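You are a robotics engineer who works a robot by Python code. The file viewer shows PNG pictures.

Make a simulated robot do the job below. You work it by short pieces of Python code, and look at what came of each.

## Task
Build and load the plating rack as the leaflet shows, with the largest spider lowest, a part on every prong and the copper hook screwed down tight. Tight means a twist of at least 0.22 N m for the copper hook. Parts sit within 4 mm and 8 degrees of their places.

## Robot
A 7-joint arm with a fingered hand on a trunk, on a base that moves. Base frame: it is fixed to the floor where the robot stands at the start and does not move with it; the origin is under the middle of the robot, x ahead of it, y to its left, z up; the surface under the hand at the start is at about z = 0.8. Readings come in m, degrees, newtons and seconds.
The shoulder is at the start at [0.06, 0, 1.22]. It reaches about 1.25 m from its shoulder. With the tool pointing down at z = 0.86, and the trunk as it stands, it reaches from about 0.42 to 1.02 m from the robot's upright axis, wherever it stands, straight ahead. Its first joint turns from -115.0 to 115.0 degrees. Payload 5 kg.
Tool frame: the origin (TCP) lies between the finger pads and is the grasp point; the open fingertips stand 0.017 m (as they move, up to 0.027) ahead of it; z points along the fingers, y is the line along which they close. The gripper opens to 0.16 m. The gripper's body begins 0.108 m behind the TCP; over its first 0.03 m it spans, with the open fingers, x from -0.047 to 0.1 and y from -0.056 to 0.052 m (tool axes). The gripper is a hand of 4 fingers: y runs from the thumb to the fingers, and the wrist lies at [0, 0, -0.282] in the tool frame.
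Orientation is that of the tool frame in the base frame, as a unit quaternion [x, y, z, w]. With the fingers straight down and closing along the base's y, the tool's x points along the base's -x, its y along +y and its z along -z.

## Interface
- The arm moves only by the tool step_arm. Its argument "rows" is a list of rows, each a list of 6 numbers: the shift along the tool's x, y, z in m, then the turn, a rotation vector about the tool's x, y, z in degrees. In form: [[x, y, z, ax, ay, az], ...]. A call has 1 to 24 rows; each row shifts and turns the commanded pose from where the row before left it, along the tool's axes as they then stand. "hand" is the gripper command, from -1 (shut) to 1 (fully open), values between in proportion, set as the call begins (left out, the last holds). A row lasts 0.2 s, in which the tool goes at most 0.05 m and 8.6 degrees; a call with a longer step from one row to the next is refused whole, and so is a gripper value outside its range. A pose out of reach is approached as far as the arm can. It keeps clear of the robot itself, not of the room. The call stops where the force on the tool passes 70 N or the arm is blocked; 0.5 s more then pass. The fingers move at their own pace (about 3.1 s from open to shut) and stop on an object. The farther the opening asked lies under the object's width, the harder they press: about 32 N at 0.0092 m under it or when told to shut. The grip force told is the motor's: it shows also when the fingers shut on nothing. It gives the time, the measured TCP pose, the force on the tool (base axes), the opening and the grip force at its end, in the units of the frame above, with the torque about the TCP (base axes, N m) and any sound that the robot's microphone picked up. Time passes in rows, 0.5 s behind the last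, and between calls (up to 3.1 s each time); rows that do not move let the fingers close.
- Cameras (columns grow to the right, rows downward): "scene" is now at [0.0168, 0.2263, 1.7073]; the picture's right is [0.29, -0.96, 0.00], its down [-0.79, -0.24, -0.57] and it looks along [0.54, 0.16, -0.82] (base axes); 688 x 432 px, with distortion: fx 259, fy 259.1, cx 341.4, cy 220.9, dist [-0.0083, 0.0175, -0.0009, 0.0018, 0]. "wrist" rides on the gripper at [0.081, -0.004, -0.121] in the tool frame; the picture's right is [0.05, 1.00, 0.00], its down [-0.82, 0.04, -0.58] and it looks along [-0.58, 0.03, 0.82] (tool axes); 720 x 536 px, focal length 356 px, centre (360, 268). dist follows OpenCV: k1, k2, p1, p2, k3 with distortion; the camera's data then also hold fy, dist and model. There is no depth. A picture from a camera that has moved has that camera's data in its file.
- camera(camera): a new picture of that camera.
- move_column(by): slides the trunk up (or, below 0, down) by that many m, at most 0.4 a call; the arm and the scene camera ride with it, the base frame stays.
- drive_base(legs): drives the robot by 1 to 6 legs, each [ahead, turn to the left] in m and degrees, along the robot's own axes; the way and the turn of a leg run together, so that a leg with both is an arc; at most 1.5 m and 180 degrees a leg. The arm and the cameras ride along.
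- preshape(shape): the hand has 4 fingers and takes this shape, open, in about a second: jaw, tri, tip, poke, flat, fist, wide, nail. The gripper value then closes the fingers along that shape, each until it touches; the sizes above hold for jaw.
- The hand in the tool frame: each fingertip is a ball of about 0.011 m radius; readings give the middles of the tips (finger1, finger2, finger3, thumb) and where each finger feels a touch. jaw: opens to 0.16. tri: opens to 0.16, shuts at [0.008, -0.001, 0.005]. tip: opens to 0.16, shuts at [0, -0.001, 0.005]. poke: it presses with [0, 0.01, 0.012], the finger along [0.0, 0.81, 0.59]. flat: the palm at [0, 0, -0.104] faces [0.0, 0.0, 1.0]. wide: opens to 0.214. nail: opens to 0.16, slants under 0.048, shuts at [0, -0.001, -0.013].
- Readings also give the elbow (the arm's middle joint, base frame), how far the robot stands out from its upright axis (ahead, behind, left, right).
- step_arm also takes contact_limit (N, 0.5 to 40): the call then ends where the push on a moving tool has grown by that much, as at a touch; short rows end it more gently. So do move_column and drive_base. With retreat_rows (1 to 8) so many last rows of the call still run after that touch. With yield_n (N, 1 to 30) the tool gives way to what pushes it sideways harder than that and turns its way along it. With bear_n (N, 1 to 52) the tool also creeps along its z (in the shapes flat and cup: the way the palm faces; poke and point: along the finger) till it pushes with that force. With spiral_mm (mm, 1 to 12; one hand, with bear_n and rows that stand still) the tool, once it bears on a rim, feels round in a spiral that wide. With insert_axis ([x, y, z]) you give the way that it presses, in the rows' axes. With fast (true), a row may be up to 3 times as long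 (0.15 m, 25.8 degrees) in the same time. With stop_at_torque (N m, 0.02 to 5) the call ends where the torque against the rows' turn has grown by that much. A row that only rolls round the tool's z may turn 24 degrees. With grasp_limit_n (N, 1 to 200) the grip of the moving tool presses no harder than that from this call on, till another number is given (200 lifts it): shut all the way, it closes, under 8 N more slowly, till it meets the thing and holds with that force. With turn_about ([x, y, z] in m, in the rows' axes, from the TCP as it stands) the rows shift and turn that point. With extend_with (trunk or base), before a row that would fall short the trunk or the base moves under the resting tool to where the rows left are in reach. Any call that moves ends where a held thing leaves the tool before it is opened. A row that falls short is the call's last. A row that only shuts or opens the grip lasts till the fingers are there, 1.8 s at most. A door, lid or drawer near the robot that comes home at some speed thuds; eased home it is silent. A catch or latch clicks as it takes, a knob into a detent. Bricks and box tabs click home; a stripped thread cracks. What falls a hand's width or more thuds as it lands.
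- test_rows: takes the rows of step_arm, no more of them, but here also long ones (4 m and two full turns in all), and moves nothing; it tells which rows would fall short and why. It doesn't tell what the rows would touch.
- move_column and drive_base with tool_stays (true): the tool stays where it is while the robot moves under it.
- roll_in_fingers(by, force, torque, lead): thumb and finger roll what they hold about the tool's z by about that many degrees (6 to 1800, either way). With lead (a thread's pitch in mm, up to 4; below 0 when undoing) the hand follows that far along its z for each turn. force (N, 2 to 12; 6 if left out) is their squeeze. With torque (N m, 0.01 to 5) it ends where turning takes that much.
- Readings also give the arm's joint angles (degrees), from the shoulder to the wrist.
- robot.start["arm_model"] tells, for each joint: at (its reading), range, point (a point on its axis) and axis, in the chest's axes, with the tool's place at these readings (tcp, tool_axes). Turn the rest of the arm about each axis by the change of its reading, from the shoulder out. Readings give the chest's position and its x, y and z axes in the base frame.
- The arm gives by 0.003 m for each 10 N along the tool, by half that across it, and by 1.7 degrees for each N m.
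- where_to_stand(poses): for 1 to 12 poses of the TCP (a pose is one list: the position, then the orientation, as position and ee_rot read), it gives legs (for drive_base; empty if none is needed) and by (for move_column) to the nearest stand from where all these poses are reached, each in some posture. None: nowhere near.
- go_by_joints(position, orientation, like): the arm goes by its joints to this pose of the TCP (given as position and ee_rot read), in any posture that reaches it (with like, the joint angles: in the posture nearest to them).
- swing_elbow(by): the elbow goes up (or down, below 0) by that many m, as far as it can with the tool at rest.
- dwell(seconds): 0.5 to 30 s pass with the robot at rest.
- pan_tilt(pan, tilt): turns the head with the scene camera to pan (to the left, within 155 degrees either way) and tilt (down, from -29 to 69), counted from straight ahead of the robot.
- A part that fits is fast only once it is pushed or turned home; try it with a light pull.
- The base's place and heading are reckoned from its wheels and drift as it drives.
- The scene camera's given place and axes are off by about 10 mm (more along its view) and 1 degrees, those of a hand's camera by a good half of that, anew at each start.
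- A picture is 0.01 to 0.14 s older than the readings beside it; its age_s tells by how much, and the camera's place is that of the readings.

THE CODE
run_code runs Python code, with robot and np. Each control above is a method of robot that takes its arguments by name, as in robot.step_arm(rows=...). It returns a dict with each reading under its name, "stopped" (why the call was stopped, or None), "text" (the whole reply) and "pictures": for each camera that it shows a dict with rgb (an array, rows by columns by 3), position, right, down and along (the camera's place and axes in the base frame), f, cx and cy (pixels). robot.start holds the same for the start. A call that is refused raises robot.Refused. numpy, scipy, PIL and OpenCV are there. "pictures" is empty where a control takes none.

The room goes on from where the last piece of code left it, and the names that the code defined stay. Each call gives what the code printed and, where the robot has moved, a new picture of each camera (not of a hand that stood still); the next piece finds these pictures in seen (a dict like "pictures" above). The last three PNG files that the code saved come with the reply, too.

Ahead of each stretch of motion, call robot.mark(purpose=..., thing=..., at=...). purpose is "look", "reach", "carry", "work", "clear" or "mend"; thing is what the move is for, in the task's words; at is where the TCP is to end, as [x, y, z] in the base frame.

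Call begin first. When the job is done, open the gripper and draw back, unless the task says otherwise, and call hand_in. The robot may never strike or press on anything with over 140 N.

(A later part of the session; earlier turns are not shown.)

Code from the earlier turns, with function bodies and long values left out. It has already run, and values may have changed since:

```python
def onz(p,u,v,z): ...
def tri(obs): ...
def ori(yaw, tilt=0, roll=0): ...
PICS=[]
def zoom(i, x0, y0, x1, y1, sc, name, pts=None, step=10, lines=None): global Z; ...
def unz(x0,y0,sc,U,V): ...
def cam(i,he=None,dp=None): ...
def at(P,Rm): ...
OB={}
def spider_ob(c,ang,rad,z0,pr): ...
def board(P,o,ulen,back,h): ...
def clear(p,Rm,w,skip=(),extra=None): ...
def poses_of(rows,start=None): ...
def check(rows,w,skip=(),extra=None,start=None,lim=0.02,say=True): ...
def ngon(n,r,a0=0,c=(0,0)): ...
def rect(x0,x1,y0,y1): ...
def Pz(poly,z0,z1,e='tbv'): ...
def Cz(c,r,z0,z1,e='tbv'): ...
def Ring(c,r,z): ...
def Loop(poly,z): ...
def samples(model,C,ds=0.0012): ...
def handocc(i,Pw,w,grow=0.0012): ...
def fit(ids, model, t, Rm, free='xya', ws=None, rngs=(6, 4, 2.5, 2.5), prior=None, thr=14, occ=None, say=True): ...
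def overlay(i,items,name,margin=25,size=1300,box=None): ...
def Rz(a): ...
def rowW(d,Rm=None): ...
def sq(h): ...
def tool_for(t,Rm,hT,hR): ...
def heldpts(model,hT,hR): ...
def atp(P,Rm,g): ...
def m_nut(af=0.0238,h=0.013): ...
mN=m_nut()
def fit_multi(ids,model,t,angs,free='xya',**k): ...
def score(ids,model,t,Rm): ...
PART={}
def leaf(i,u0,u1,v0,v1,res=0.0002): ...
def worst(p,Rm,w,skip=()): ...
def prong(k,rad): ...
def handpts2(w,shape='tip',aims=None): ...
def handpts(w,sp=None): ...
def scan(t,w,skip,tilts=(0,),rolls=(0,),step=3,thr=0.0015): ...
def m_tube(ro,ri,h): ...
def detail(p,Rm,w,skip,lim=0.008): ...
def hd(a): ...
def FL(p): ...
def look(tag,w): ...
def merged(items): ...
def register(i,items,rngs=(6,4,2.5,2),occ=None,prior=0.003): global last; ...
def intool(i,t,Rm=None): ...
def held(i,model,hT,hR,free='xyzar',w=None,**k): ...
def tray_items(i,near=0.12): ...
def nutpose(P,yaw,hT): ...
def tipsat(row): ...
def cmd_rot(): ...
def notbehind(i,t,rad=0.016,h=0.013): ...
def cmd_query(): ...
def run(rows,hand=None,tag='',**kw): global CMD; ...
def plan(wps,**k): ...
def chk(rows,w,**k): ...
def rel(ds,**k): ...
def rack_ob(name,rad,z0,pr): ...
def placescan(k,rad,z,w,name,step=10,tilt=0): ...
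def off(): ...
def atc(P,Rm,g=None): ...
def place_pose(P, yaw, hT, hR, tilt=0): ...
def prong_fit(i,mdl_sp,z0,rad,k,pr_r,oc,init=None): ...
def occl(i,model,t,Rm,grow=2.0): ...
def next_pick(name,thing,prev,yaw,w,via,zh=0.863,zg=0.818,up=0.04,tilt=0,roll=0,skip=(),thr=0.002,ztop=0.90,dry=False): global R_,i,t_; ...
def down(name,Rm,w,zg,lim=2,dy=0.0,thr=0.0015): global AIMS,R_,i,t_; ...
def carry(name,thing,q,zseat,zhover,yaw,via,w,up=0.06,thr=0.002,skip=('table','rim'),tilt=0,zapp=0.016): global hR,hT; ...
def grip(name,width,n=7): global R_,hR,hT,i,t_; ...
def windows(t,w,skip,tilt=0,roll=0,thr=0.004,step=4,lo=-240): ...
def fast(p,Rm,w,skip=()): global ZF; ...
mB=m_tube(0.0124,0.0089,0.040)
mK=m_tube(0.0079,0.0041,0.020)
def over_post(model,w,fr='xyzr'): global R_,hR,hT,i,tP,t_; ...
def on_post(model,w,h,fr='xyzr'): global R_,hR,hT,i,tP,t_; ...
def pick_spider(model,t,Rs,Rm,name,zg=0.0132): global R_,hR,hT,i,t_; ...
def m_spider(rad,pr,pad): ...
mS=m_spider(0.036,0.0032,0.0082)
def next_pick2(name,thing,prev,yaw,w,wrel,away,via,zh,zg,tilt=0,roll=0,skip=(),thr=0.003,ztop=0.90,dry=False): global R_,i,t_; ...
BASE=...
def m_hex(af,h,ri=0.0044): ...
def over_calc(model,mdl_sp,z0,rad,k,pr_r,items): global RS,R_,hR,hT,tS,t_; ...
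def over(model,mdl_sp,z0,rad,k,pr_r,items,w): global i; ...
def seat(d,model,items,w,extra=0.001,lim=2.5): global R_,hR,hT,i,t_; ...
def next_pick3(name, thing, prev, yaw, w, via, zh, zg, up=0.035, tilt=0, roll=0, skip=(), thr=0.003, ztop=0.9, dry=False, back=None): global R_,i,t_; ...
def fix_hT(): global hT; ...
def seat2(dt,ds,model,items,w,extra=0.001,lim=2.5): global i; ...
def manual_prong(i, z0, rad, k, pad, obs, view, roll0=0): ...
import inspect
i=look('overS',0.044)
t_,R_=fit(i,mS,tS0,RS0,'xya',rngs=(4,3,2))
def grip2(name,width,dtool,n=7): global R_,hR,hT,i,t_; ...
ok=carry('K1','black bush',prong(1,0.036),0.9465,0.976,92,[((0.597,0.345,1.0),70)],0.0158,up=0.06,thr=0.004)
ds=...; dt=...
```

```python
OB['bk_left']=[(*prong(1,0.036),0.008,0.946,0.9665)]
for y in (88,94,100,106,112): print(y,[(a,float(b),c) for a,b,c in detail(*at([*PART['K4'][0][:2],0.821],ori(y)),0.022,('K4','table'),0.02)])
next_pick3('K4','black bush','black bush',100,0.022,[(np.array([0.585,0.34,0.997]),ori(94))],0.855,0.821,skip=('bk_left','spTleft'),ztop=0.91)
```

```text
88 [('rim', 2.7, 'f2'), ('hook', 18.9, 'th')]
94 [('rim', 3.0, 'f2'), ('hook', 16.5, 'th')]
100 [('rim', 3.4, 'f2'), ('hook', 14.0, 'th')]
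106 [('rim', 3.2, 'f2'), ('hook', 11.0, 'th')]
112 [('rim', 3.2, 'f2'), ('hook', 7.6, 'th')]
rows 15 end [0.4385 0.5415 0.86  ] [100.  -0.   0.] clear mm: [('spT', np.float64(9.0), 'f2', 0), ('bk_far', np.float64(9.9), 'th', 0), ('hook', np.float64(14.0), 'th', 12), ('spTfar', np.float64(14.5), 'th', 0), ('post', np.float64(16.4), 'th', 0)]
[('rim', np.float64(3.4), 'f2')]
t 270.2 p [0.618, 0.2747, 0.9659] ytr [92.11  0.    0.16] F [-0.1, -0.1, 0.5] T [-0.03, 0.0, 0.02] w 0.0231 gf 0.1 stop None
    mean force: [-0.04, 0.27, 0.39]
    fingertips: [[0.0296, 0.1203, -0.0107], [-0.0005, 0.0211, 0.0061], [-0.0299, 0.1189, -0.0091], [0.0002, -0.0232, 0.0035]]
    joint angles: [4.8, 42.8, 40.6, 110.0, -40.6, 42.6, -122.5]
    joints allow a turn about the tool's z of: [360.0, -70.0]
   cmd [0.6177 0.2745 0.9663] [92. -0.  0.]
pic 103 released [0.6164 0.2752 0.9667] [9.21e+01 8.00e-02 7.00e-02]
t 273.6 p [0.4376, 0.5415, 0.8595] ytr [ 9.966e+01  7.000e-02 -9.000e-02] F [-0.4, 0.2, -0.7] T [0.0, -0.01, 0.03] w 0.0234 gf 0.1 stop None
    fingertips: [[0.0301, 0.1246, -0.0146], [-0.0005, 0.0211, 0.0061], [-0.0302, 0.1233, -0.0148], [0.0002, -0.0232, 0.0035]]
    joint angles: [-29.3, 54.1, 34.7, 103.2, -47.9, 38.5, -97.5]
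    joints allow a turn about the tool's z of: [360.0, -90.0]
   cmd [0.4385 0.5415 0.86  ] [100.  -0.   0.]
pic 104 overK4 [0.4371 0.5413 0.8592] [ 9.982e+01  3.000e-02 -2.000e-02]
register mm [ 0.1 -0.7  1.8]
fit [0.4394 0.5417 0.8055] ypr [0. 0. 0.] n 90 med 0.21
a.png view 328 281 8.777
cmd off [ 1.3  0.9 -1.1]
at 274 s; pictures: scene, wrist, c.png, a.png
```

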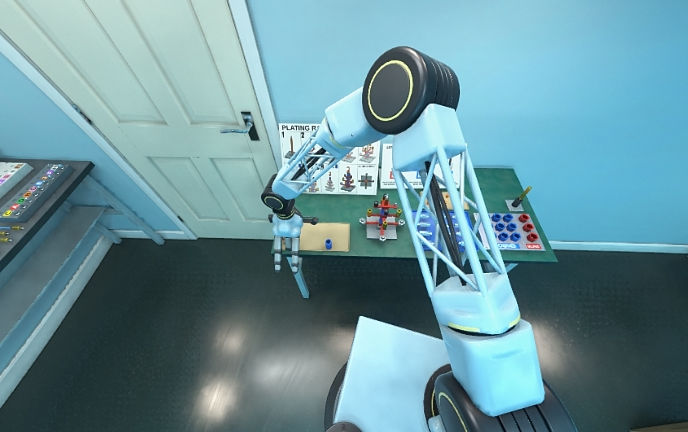

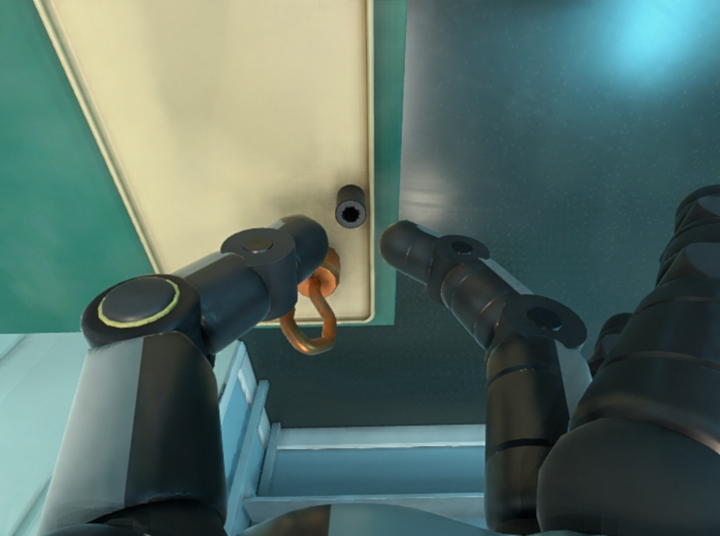

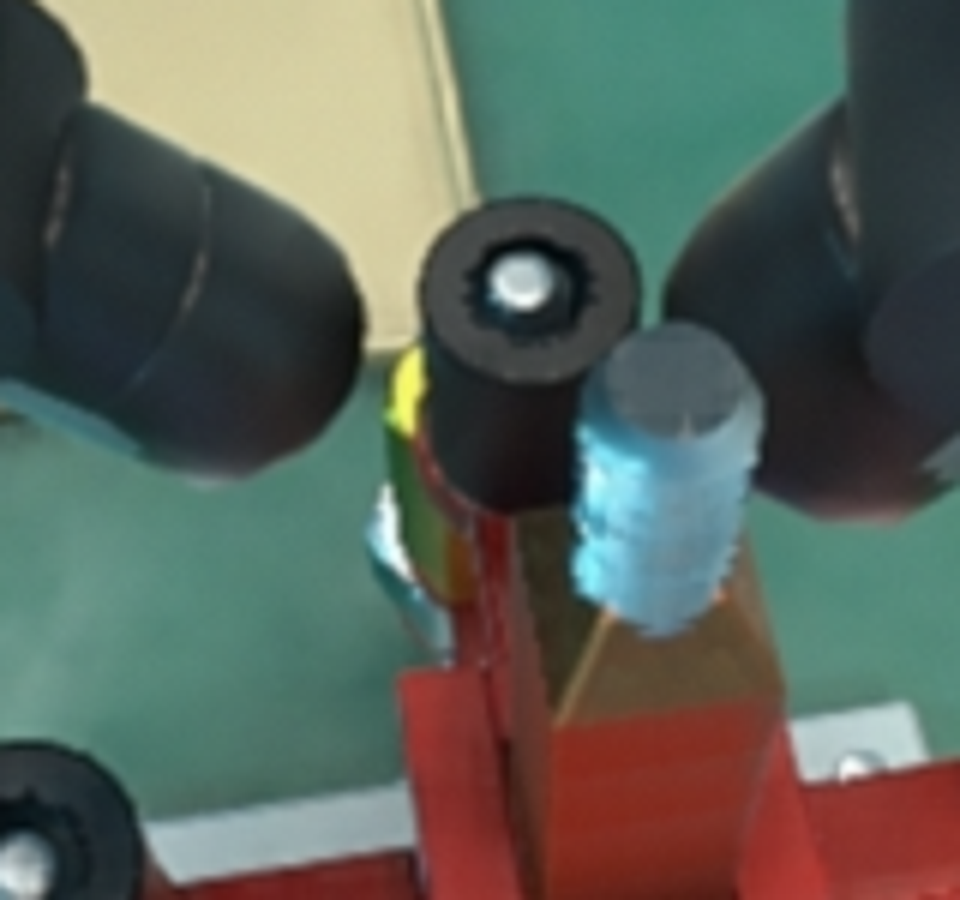

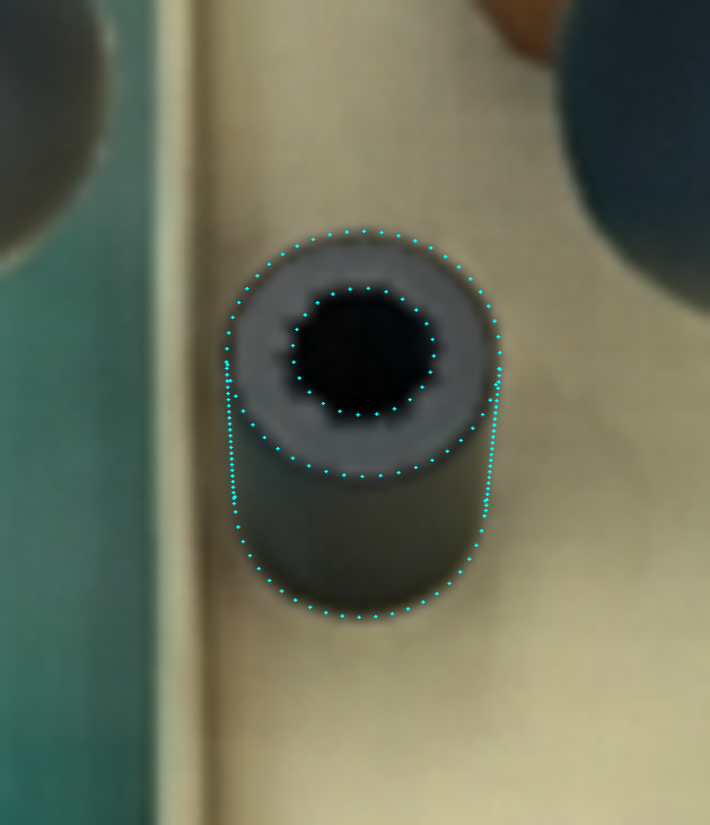

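```python
c=cam(i)
# rim's top ridge in this picture
for v in (150,205,260): 
    row=PICS[i]['rgb'][v,360:385].astype(int).sum(1) if 'rgb' in PICS[i] else None
    print(v,row)
for roll in (0,5,-5):
    for z in (0.821,0.822):
        print(roll,z,[[(a,float(b),c_) for a,b,c_ in detail(*at([*t_[:2],z],ori(100,0,roll)),w,('K4','table','hook'),0.02)] for w in (0.022,0.012)], np.round(ori(100,0,roll).apply([0,0.016,0])[2]*1e3,1))
P=np.array(OB['rim'])[:,:2]; print('rim dist',np.linalg.norm(P-t_[:2],axis=1).min())
print(onz(c,[372,205],0.8095) if True else 0, t_)
```

```text
150 None
205 None
260 None
0 0.821 [[('rim', 3.4, 'f2')], [('rim', 0.5, 'f2')]] 0.0
0 0.822 [[('rim', 4.1, 'f2')], [('rim', 1.4, 'f2')]] 0.0
5 0.821 [[('rim', 4.9, 'f2')], [('rim', 1.8, 'f2')]] 1.4
5 0.822 [[('rim', 5.6, 'f2')], [('rim', 2.8, 'f2')]] 1.4
-5 0.821 [[('rim', 2.0, 'f2')], [('rim', -0.9, 'f2')]] -1.4
-5 0.822 [[('rim', 2.6, 'f2')], [('rim', -0.0, 'f2')]] -1.4
rim dist 0.010144361795891548
Traceback (most recent call last):
  File "code131", line 10, in <module>
    print(onz(c,[372,205],0.8095) if True else 0, t_)
          ~~~^^^^^^^^^^^^^^^^^^^^
TypeError: onz() missing 1 required positional argument: 'z'
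at 274 s; pictures: none, as the robot has not moved
```

```python
ok=down('K4',ori(100,0,5),0.022,0.8210,thr=0.0003)
print(ok)
if ok: print(grip('K4',0.0158))
```

```text
rows 8 end [0.4402 0.5424 0.825 ] [100.  -0.   5.] clear mm: [('rim', np.float64(3.1), 'f2', 7), ('hook', np.float64(13.6), 'th', 3)]
t 275.7 p [0.4403, 0.5435, 0.8248] ytr [ 9.991e+01 -8.000e-02  4.720e+00] F [0.8, -0.8, -0.5] T [0.01, -0.04, -0.02] w 0.0237 gf 0.2 stop None
    fingertips: [[0.0301, 0.1246, -0.0146], [-0.0005, 0.0211, 0.0061], [-0.0302, 0.1233, -0.0148], [-0.0007, -0.0225, 0.0033]]
    joint angles: [-27.4, 59.7, 36.3, 99.1, -45.5, 40.8, -102.4]
    joints allow a turn about the tool's z of: [360.0, -80.0]
   cmd [0.4402 0.5424 0.825 ] [100.  -0.   5.]
pic 105 downK4 [0.4387 0.5426 0.8247] [ 9.985e+01 -8.000e-02  4.780e+00]
register mm [ 0.9 -0.7  1.4]
fit [0.4394 0.5417 0.8055] ypr [0. 0. 0.] n 87 med 0.25
grip point in tool [ 0.2 -0.2  5.1]
a.png view 285 208 5.603
True
t 277.2 p [0.4402, 0.5435, 0.8249] ytr [ 9.991e+01 -8.000e-02  4.720e+00] F [0.6, 1.1, 0.4] T [0.01, -0.02, 0.02] w 0.0132 gf 7.2 stop None
    mean force: [-0.12, 0.1, 0.31]
    fingertips: [[0.0306, 0.1076, -0.0036], [0.0001, 0.016, 0.0062], [-0.0299, 0.1097, -0.0025], [0.0006, -0.0197, 0.0047]]
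    touch: [-, [-0.0001, 0.0071, 0.0054], -, [-0.0007, -0.0082, 0.0036]]
    joint angles: [-27.4, 59.7, 36.3, 99.1, -45.5, 40.8, -102.4]
    joints allow a turn about the tool's z of: [360.0, -80.0]
   cmd [0.4402 0.5424 0.825 ] [100.  -0.   5.]
pic 106 gripK4 [0.4385 0.5426 0.8248] [ 9.985e+01 -8.000e-02  4.780e+00]
fit [0.4401 0.542  0.8055] ypr [0. 0. 0.] n 65 med 0.29
in tool [-0.1 -2.4 20.6]
c.png view 287 208 3.468
True
at 277 s; pictures: scene, wrist, a.png, c.png
```

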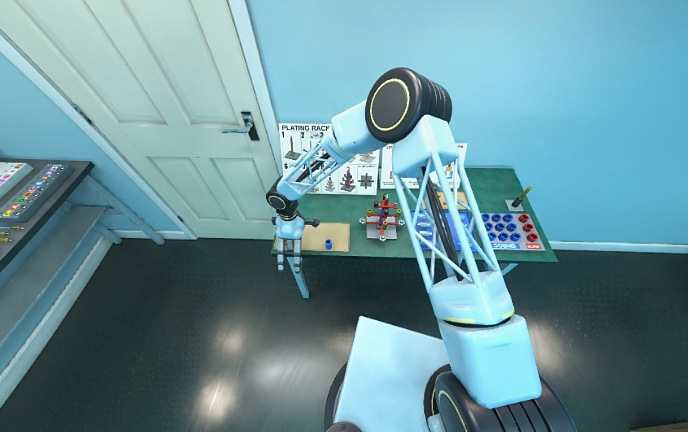

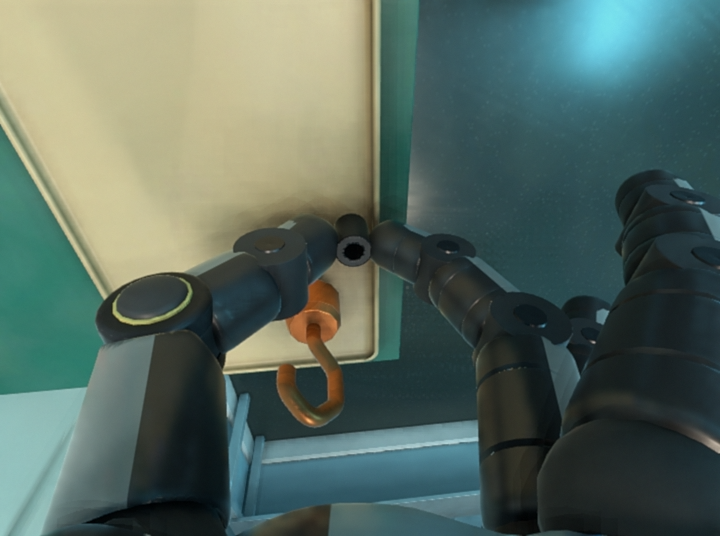

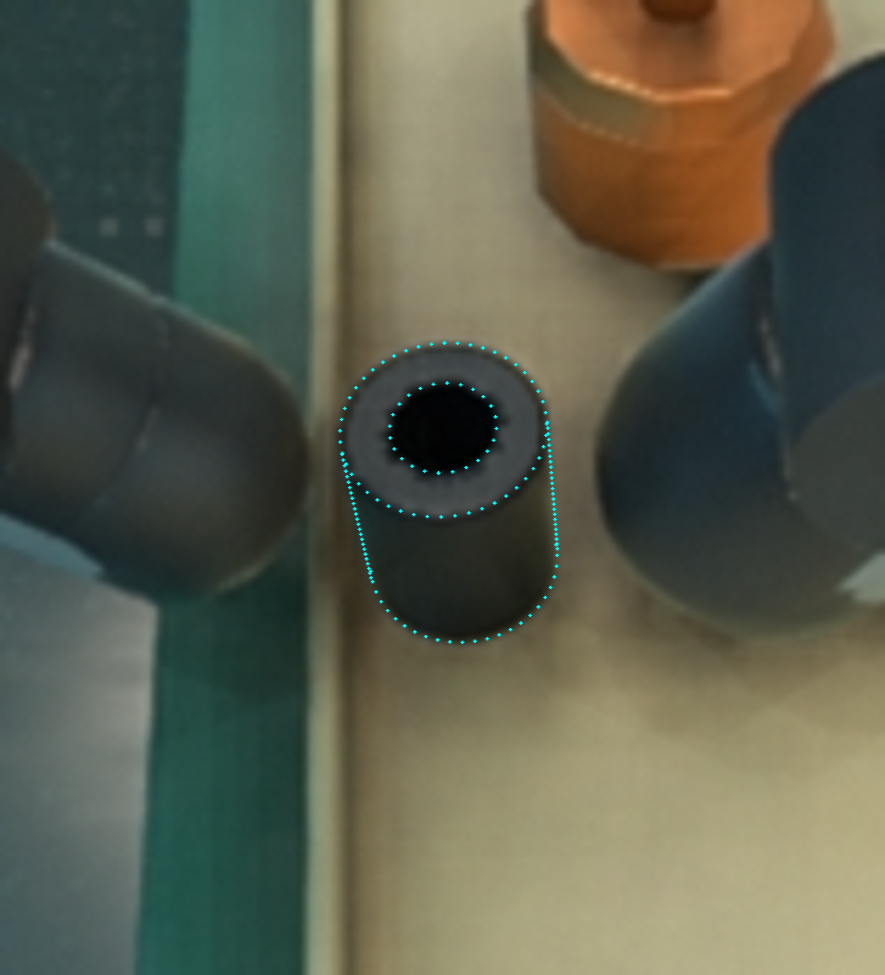

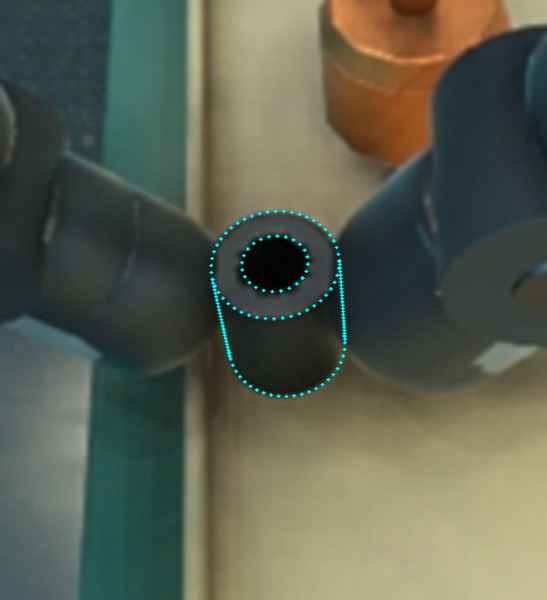

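```python
ok=carry('K4','black bush',prong(3,0.036),0.9465,0.976,104,[((0.585,0.275,1.055),103)],0.0158,up=0.06,thr=0.005,zapp=0.055)
if ok:
    dt,ds=over(mK,mS,0.9425,0.036,3,0.0032,BASE,0.0158)
```

```text
rows 19 end [0.6343 0.2056 0.9967] [104.  -0.   5.] clear mm: [('spTright', np.float64(10.6), 'held', 18), ('hook', np.float64(13.2), 'th', 0), ('post', np.float64(14.0), 'held', 15)]
at seat [('spTright', np.float64(6.3), 'th'), ('spT', np.float64(7.5), 'th')]
t 281.4 p [0.6346, 0.2046, 0.9974] ytr [ 1.039e+02 -4.000e-02  5.060e+00] F [0.6, 0.0, 0.1] T [0.03, 0.0, 0.0] w 0.0131 gf 7.2 stop None
    fingertips: [[0.0296, 0.0946, 0.0054], [0.0001, 0.016, 0.0062], [-0.0301, 0.0954, 0.0041], [0.0006, -0.0197, 0.0047]]
    touch: [-, [-0.0007, 0.0072, 0.0048], -, [-0.0009, -0.0091, 0.0043]]
    joint angles: [15.4, 43.6, 47.0, 107.6, -38.5, 52.1, -142.6]
    joints allow a turn about the tool's z of: [360.0, -50.0]
   cmd [0.6343 0.2056 0.9967] [104.  -0.   5.]
pic 107 over [0.6328 0.2048 0.997 ] [ 1.0402e+02 -2.0000e-02  5.0100e+00]
in tool [-0.3 -2.3 20.6] change mm [-0.2  0.1  0. ] deg [-0.6 -0.3 -0. ]
register mm [ 0.2  1.6 -0. ]
fit [0.6335 0.2068 0.9763] ypr [4.  0.9 0.1] n 64 med 0.19
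in tool [-0.3 -2.3 20.6] change mm [-0.  0.  0.] deg [-0.2 -0.1 -0. ]
fit [0.6282 0.2365 0.9493] ypr [12.9  0.7 -2.7] n 96 med 0.25
fit [0.6361 0.2019 0.951 ] ypr [-77.1  -2.7  -0.7] n 82 med 0.24
local shift mm [-0.1  0.5  0. ]
top mm [ 2.6 -3.7 -0.9] seat mm [  2.6  -4.7 -21.3] cmd off [ 1.3 -0.9 -0.3]
a.png view 332 253 7.112
at 281 s; pictures: scene, wrist, a.png
```

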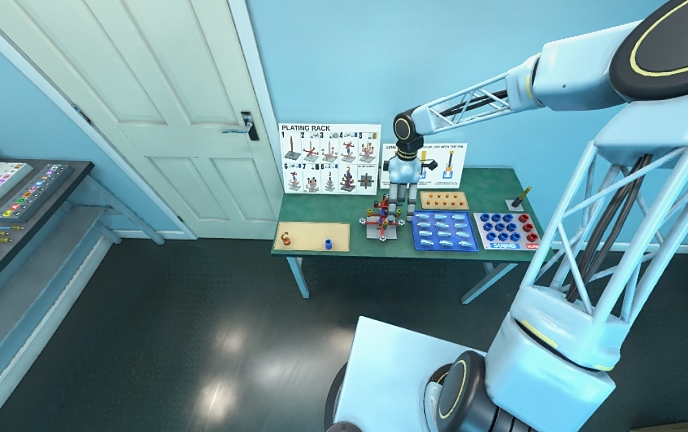

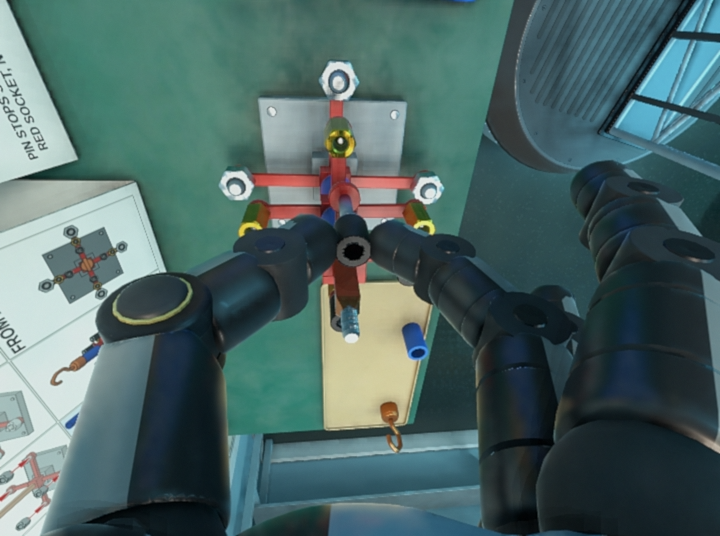

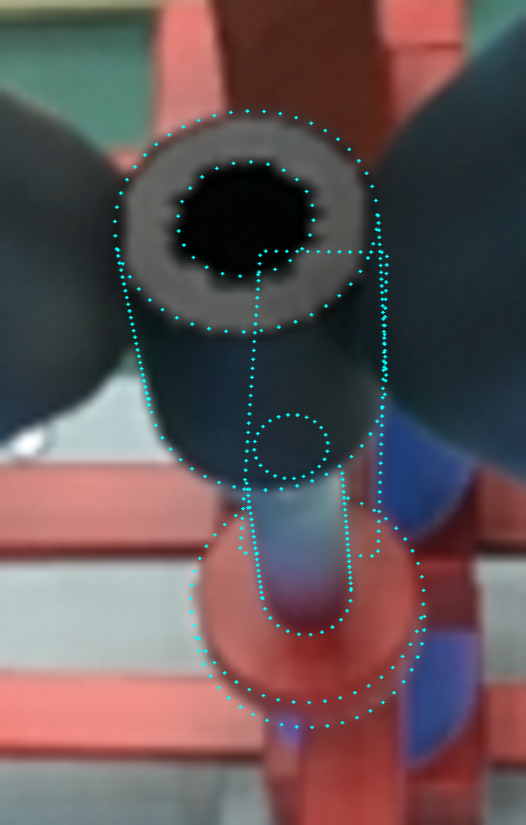

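```python
cc,Rk=manual_prong(i,0.9425,0.036,3,0.0082,[(306,630),(310,722)],(332,253,7.112))
dt=cc+Rk.apply([0,0,0.0245])-t_; ds=cc+Rk.apply([0,0,0.004])-t_; print(np.round(dt*1e3,1),np.round(ds*1e3,1))
loc=[Cz((0,0),0.0082,0,0.004,'tb'),Cz((0,0),0.0032,0.004,0.021,'vb'),Cz((0,0),0.0024,0.021,0.0245,'t')]
overlay(i,[(loc,cc,Rk),(mK,t_,R_)],'a.png',margin=15,size=1100)
```

```text
[12.1192145  -0.11090277] [ 0.6 -0.5 -0.7  0.6]
[ 0.3 -1.3 -9.2] [  0.3  -1.3 -29.7]
a.png view 332 253 7.174
at 281 s; pictures: a.png
```

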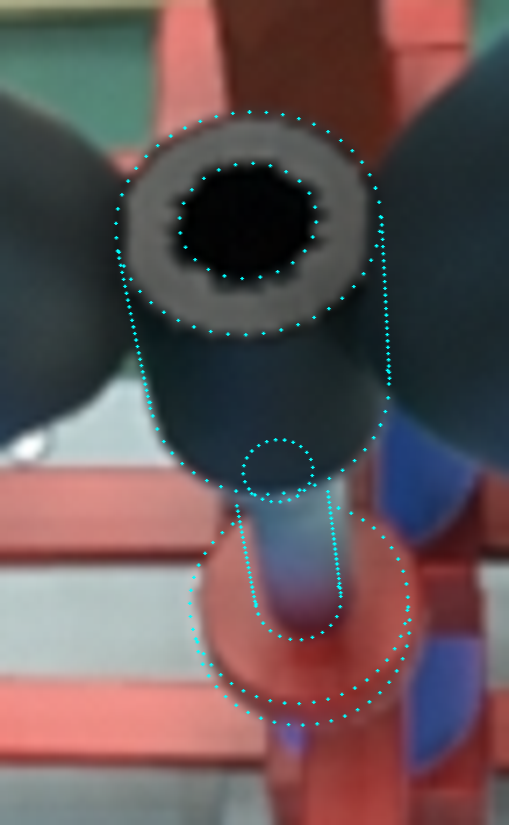

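```python
dt=np.array([0.0013,-0.0011,-0.0092]); ds=np.array([0.0012,-0.0011,-0.0297])
r=seat2(dt,ds,mK,BASE,0.0158,extra=0.0005)
```

```text
t 283.3 p [0.636, 0.2046, 0.9666] ytr [ 1.039e+02 -4.000e-02  5.060e+00] F [0.0, -0.2, 0.7] T [0.03, -0.04, 0.01] w 0.0132 gf 7.1 stop None
    fingertips: [[0.0296, 0.0946, 0.0054], [0.0001, 0.016, 0.0062], [-0.0301, 0.0954, 0.0041], [0.0006, -0.0197, 0.0047]]
    touch: [-, [0.0003, 0.007, 0.0043], -, [-0.0016, -0.0095, 0.0045]]
    joint angles: [14.1, 45.9, 45.0, 107.8, -40.5, 49.8, -141.4]
    joints allow a turn about the tool's z of: [360.0, -50.0]
   cmd [0.6356 0.2045 0.9665] [104.  -0.   5.]
pic 108 seat [0.6351 0.2055 0.9673] [103.88   0.11   5.07]
at 283 s; pictures: scene, wrist, b.png
```

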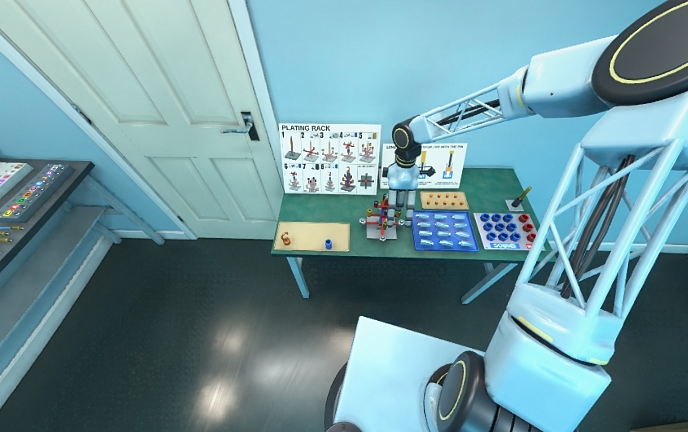

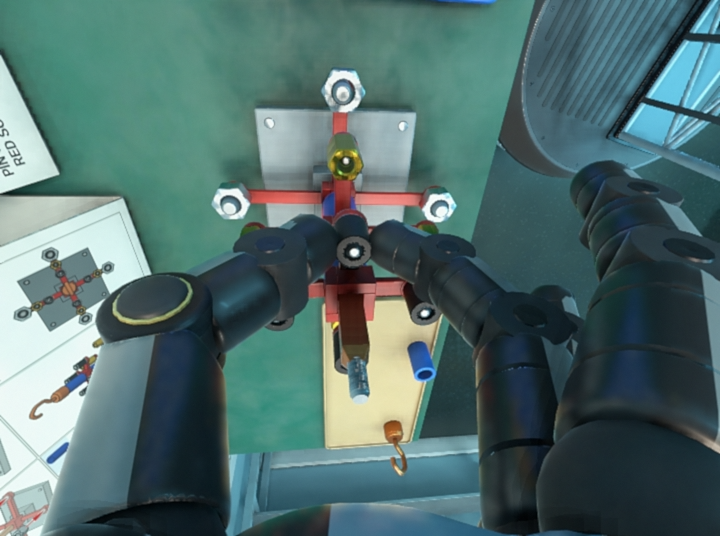

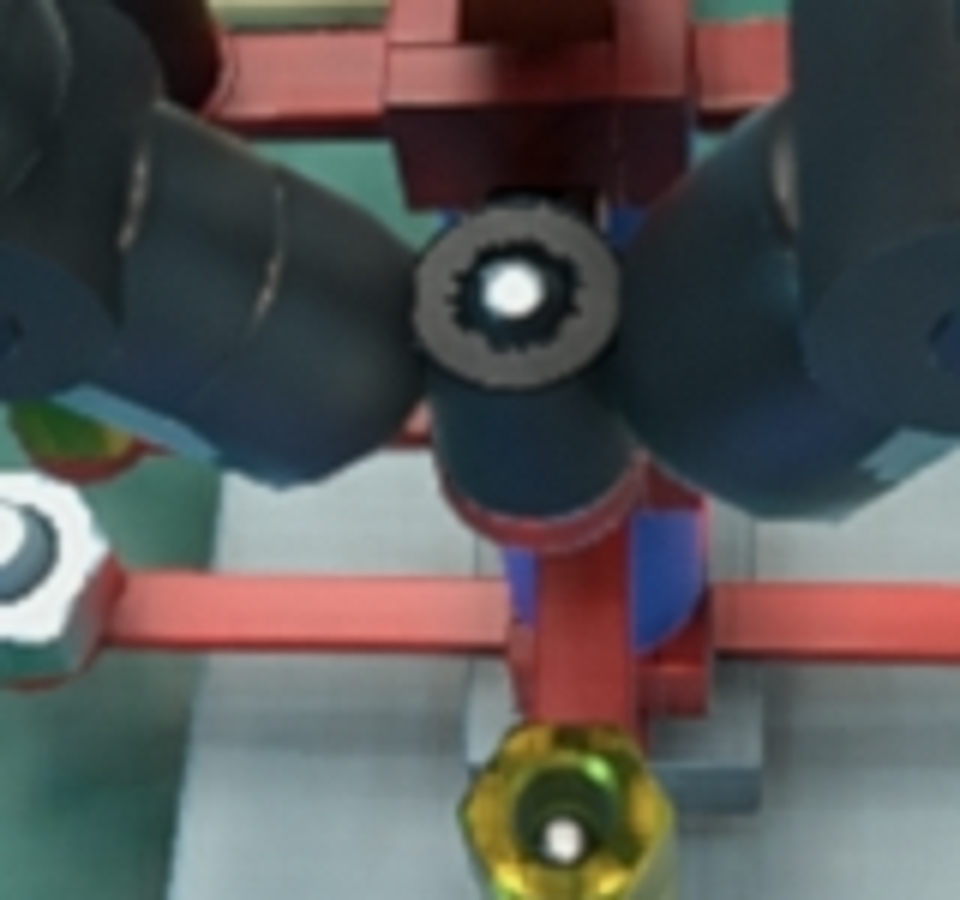

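```python
OB['bk_right']=[(*prong(3,0.036),0.008,0.946,0.9665)]
zoom(106,360,95,460,270,6,'a.png'); zoom(72,195,400,360,530,6,'b.png'); zoom(77,360,20,440,110,10,'c.png')
print(OB['hook']); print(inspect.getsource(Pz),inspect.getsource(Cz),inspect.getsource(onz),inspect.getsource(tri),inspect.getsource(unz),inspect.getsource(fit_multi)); print(mB,mN)
```

```text
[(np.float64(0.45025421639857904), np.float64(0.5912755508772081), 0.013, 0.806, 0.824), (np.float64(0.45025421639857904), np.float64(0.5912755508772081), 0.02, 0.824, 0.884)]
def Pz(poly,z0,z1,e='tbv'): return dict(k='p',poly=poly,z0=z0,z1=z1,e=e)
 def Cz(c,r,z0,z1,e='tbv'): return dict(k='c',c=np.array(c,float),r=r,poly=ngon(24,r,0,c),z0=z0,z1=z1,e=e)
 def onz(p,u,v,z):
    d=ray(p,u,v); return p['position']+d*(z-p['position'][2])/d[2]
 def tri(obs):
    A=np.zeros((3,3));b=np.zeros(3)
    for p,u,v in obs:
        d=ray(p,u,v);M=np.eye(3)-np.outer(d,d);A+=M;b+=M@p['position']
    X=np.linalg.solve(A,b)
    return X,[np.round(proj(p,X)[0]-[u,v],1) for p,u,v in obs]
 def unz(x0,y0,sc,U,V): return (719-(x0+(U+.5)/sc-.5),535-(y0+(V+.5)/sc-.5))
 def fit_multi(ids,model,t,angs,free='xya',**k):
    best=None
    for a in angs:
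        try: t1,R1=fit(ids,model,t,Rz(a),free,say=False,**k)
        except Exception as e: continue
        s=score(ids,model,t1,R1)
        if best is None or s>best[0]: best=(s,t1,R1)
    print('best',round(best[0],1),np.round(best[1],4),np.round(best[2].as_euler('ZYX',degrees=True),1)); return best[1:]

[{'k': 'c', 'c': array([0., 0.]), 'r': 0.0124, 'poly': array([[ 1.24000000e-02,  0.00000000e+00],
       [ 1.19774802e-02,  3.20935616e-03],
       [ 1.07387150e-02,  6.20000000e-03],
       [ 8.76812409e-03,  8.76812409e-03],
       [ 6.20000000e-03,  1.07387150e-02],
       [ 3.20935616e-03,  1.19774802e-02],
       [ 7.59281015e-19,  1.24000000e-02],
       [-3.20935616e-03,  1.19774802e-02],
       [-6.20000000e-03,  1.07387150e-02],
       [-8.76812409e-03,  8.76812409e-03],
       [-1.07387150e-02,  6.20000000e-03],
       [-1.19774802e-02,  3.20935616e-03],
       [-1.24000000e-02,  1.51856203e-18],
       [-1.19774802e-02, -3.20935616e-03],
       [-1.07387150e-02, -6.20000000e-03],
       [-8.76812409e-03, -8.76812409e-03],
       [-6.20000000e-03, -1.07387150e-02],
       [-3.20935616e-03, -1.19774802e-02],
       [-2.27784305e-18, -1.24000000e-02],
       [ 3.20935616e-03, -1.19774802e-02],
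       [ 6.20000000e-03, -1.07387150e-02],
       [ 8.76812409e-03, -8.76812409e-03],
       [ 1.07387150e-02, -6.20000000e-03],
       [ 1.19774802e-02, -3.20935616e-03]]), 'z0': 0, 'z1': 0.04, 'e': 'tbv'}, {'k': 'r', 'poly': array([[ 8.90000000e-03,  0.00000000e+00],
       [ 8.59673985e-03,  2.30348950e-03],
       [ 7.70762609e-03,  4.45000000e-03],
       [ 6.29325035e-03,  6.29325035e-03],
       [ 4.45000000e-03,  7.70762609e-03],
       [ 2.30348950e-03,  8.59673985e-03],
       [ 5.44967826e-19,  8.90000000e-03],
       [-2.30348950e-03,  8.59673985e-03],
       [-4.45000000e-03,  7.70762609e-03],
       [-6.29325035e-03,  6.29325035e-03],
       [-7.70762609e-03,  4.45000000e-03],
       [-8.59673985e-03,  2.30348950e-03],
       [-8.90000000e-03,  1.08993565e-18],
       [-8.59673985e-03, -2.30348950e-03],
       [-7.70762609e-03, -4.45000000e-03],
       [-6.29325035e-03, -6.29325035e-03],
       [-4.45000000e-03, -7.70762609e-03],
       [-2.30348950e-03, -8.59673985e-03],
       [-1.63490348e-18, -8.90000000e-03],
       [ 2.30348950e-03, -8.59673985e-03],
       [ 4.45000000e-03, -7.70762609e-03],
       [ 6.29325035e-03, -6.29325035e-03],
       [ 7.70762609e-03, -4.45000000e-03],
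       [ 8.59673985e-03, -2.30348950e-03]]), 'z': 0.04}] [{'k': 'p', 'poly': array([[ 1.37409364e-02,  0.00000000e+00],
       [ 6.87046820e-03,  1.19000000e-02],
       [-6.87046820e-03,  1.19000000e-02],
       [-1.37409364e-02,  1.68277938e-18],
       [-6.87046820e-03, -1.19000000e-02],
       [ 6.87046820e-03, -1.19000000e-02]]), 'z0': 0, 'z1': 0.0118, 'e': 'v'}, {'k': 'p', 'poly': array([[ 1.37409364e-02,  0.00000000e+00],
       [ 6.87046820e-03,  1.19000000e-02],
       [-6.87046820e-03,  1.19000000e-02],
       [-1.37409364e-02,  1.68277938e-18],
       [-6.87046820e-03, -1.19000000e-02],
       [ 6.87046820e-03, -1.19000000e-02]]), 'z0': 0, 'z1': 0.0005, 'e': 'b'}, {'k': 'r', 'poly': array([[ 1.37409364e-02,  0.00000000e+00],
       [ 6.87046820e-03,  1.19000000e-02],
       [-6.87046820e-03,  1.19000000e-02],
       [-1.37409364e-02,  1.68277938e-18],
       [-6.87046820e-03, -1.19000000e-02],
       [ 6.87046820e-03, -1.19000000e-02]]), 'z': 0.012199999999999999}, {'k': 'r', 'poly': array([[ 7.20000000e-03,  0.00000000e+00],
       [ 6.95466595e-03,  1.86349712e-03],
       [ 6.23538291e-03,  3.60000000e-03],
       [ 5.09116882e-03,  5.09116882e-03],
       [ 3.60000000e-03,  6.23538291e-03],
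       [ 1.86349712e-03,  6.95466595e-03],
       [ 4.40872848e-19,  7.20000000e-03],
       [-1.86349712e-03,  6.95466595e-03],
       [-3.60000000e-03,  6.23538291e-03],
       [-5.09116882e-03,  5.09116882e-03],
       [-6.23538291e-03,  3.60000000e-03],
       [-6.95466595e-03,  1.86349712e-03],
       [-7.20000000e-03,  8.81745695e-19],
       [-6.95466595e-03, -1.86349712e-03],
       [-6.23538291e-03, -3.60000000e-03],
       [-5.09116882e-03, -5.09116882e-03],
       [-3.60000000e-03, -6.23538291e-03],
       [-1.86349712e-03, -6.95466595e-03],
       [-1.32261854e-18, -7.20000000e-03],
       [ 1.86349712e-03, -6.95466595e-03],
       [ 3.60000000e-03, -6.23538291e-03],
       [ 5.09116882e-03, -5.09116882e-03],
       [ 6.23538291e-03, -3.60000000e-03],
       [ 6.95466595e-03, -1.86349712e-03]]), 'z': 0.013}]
at 283 s; pictures: a.png, b.png, c.png
```

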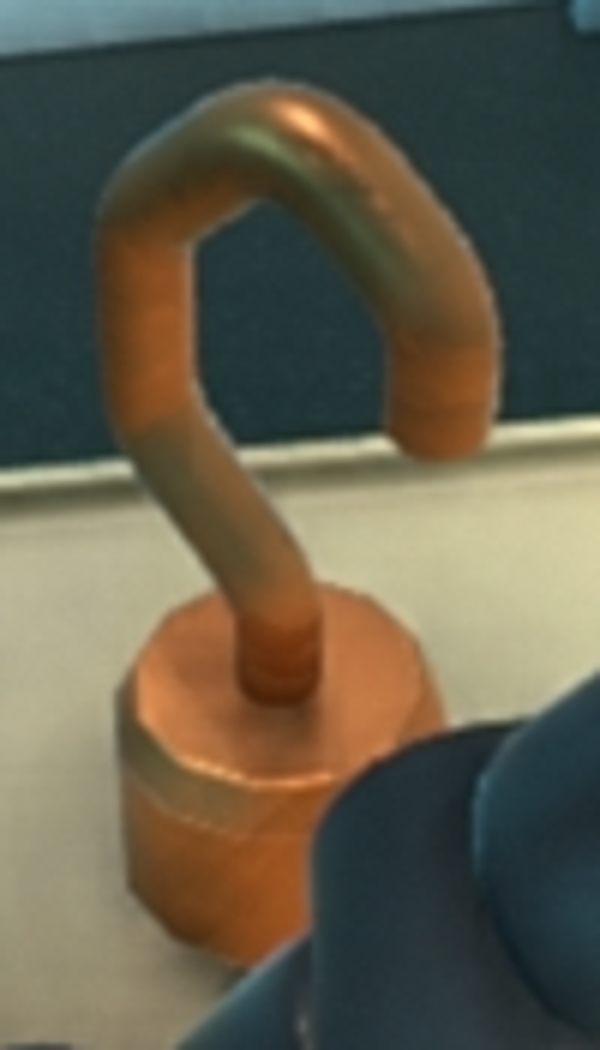

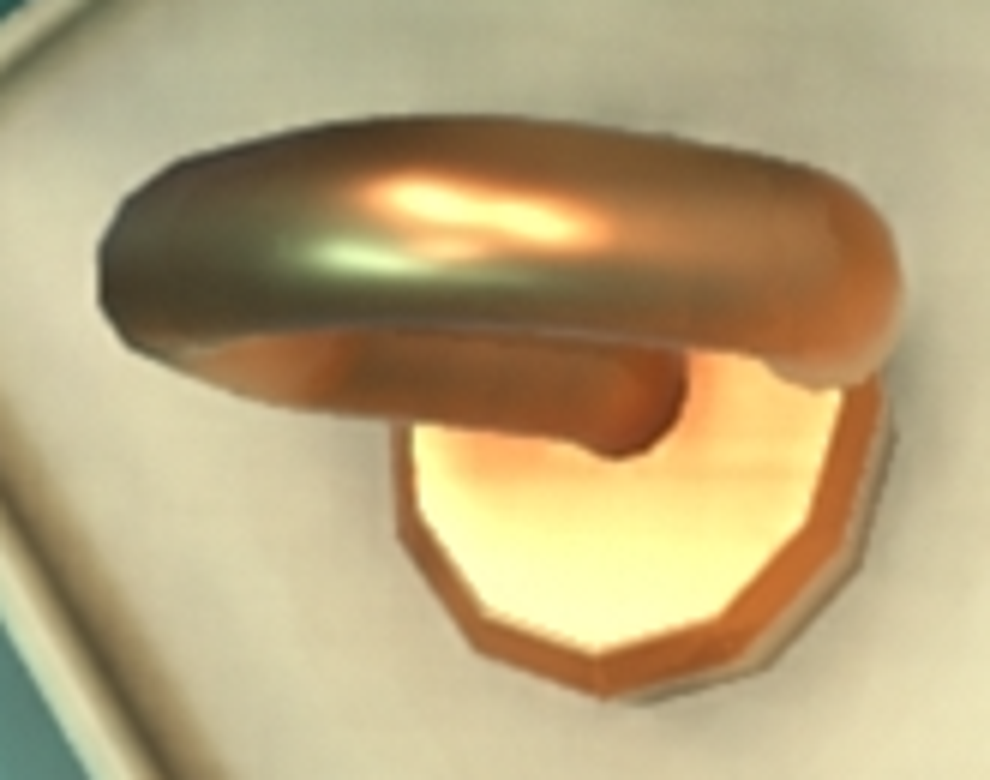

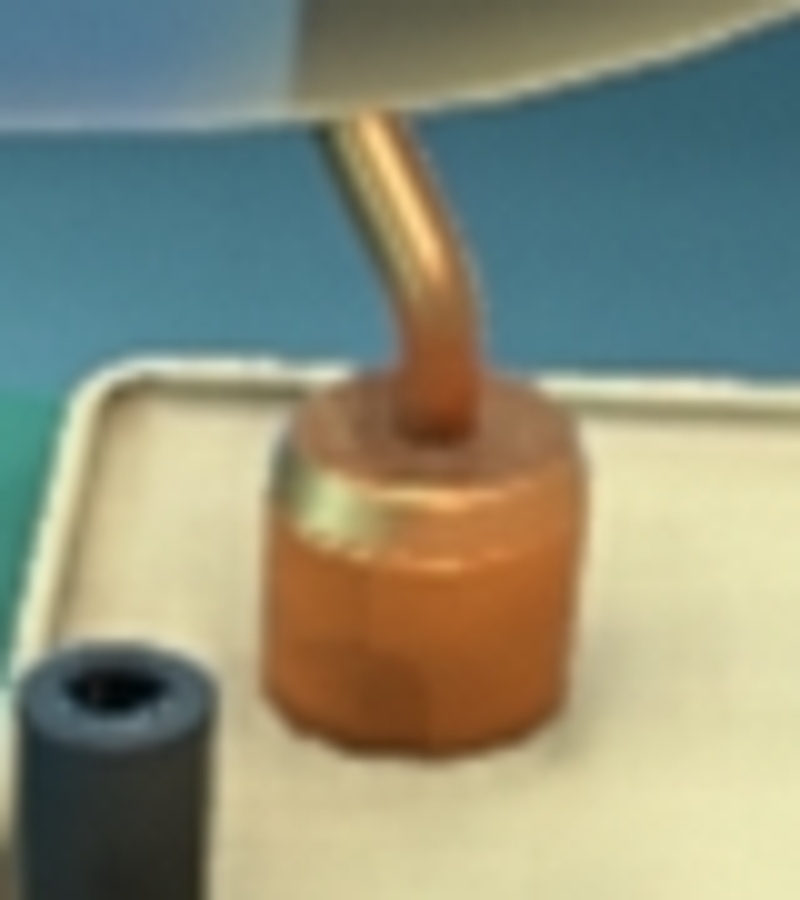

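```python
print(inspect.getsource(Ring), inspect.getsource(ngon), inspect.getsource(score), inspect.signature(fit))
def mkH(R1,h1,R2,h2): return [Pz(ngon(12,R1,0,(0,0)),0,h1,'bv'),Ring(ngon(12,R1,0,(0,0)),h1),Ring(ngon(12,R2,0,(0,0)),h2)]
tH=np.array([0.4503,0.5913,0.8055])
# manual measurements
c77=cam(77); c106=cam(106); c72=cam(72)
def U(i,view,u,v): return (cam(i),*unz(*view,u,v))
print('stem foot',tri([U(106,(360,95,6),279,672),U(72,(195,400,6),622,392),U(77,(360,20,10),437,425)]))
print('tip',tri([U(106,(360,95,6),440,410),U(72,(195,400,6),820,315)]))
print('top',tri([U(106,(360,95,6),275,130),U(72,(195,400,6),440,220)]))
for a in (0,10,20):
    m=mkH(0.0125,0.017,0.011,0.021); t,Rm_=fit([72,77,105],m,tH,Rz(a),'xya',rngs=(4,3,2))
    print(score([72,77,105],m,t,Rm_))
```

```text
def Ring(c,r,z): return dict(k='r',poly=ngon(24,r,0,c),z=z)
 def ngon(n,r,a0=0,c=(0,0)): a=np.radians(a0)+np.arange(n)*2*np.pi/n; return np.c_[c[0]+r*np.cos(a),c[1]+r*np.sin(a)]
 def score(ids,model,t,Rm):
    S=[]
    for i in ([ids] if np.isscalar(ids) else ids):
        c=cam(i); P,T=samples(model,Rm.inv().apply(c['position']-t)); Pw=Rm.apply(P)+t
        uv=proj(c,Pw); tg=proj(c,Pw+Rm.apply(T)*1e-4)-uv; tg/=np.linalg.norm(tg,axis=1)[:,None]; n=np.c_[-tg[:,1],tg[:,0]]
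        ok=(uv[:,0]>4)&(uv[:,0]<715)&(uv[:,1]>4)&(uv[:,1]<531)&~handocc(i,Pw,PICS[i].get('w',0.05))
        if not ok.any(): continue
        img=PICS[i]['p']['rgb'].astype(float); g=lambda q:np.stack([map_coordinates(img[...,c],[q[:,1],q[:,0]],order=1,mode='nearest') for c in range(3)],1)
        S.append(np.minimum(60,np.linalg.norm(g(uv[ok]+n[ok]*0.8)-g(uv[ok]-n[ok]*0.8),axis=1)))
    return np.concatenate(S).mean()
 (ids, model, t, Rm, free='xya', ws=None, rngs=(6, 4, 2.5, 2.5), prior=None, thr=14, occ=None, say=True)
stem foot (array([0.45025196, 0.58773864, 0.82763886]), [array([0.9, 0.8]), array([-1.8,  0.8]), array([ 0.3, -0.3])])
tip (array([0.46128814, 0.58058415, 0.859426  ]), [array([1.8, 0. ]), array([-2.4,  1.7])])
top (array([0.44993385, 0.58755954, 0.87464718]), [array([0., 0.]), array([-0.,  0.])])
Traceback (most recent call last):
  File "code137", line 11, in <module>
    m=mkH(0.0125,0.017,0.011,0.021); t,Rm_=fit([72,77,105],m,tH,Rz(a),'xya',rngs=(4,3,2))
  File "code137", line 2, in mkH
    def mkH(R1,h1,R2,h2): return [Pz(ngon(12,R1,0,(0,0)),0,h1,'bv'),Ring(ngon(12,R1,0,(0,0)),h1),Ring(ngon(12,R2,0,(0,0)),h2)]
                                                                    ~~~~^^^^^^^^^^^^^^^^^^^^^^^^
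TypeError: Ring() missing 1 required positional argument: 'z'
at 283 s; pictures: none, as the robot has not moved
```

```python
def mkH(R1,h1,R2,h2): return [Pz(ngon(12,R1),0,h1,'bv'),dict(k='r',poly=ngon(12,R1),z=h1),dict(k='r',poly=ngon(12,R2),z=h2)]
tH=np.array([0.4503,0.5877,0.8055])
res=[]
for a in (0,10,20):
  for R1 in (0.0122,0.0126):
    for h1,h2 in ((0.016,0.020),(0.017,0.021),(0.018,0.022)):
        m=mkH(R1,h1,R1*0.87,h2); s=0; o=[]
        for j in (72,77,105,70):
            t,Rm_=fit(j,m,tH,Rz(a),'xya',rngs=(4,3,2),say=False); s+=score(j,m,t,Rm_); o.append((np.round(t[:2],4),round(Rm_.as_euler('ZYX',degrees=True)[0],1)))
        res.append((s,a,R1,h1,h2,o))
res.sort(key=lambda x:-x[0])
for x in res[:4]: print(x)
s,a,R1,h1,h2,o=res[0]; mH=mkH(R1,h1,R1*0.87,h2)
for j,f,k in ((72,'a.png',0),(77,'b.png',1),(105,'c.png',2)): overlay(j,[(mH,np.r_[o[k][0],0.8055],Rz(o[k][1]))],f,margin=12,size=800)
```

```text
(np.float64(113.85551066883485), 10, 0.0122, 0.016, 0.02, [(array([0.4509, 0.5871]), np.float64(4.2)), (array([0.4516, 0.5885]), np.float64(25.6)), (array([0.449 , 0.5873]), np.float64(-1.3)), (array([0.4496, 0.5889]), np.float64(2.5))])
(np.float64(111.94697023272802), 10, 0.0122, 0.018, 0.022, [(array([0.451, 0.587]), np.float64(3.6)), (array([0.4486, 0.5877]), np.float64(3.2)), (array([0.4491, 0.5868]), np.float64(-1.2)), (array([0.4497, 0.5886]), np.float64(0.1))])
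(np.float64(111.6284741852829), 20, 0.0126, 0.016, 0.02, [(array([0.4497, 0.5867]), np.float64(24.9)), (array([0.451 , 0.5891]), np.float64(25.6)), (array([0.4497, 0.5872]), np.float64(22.9)), (array([0.45  , 0.5869]), np.float64(21.4))])
(np.float64(111.62405631167783), 10, 0.0122, 0.017, 0.021, [(array([0.4509, 0.587 ]), np.float64(3.8)), (array([0.4482, 0.5887]), np.float64(3.6)), (array([0.4491, 0.5869]), np.float64(-1.1)), (array([0.4497, 0.5887]), np.float64(0.6))])
a.png view 257 416 5.556
b.png view 376 46 9
c.png view 366 182 7.229
at 283 s; pictures: a.png, b.png, c.png
```

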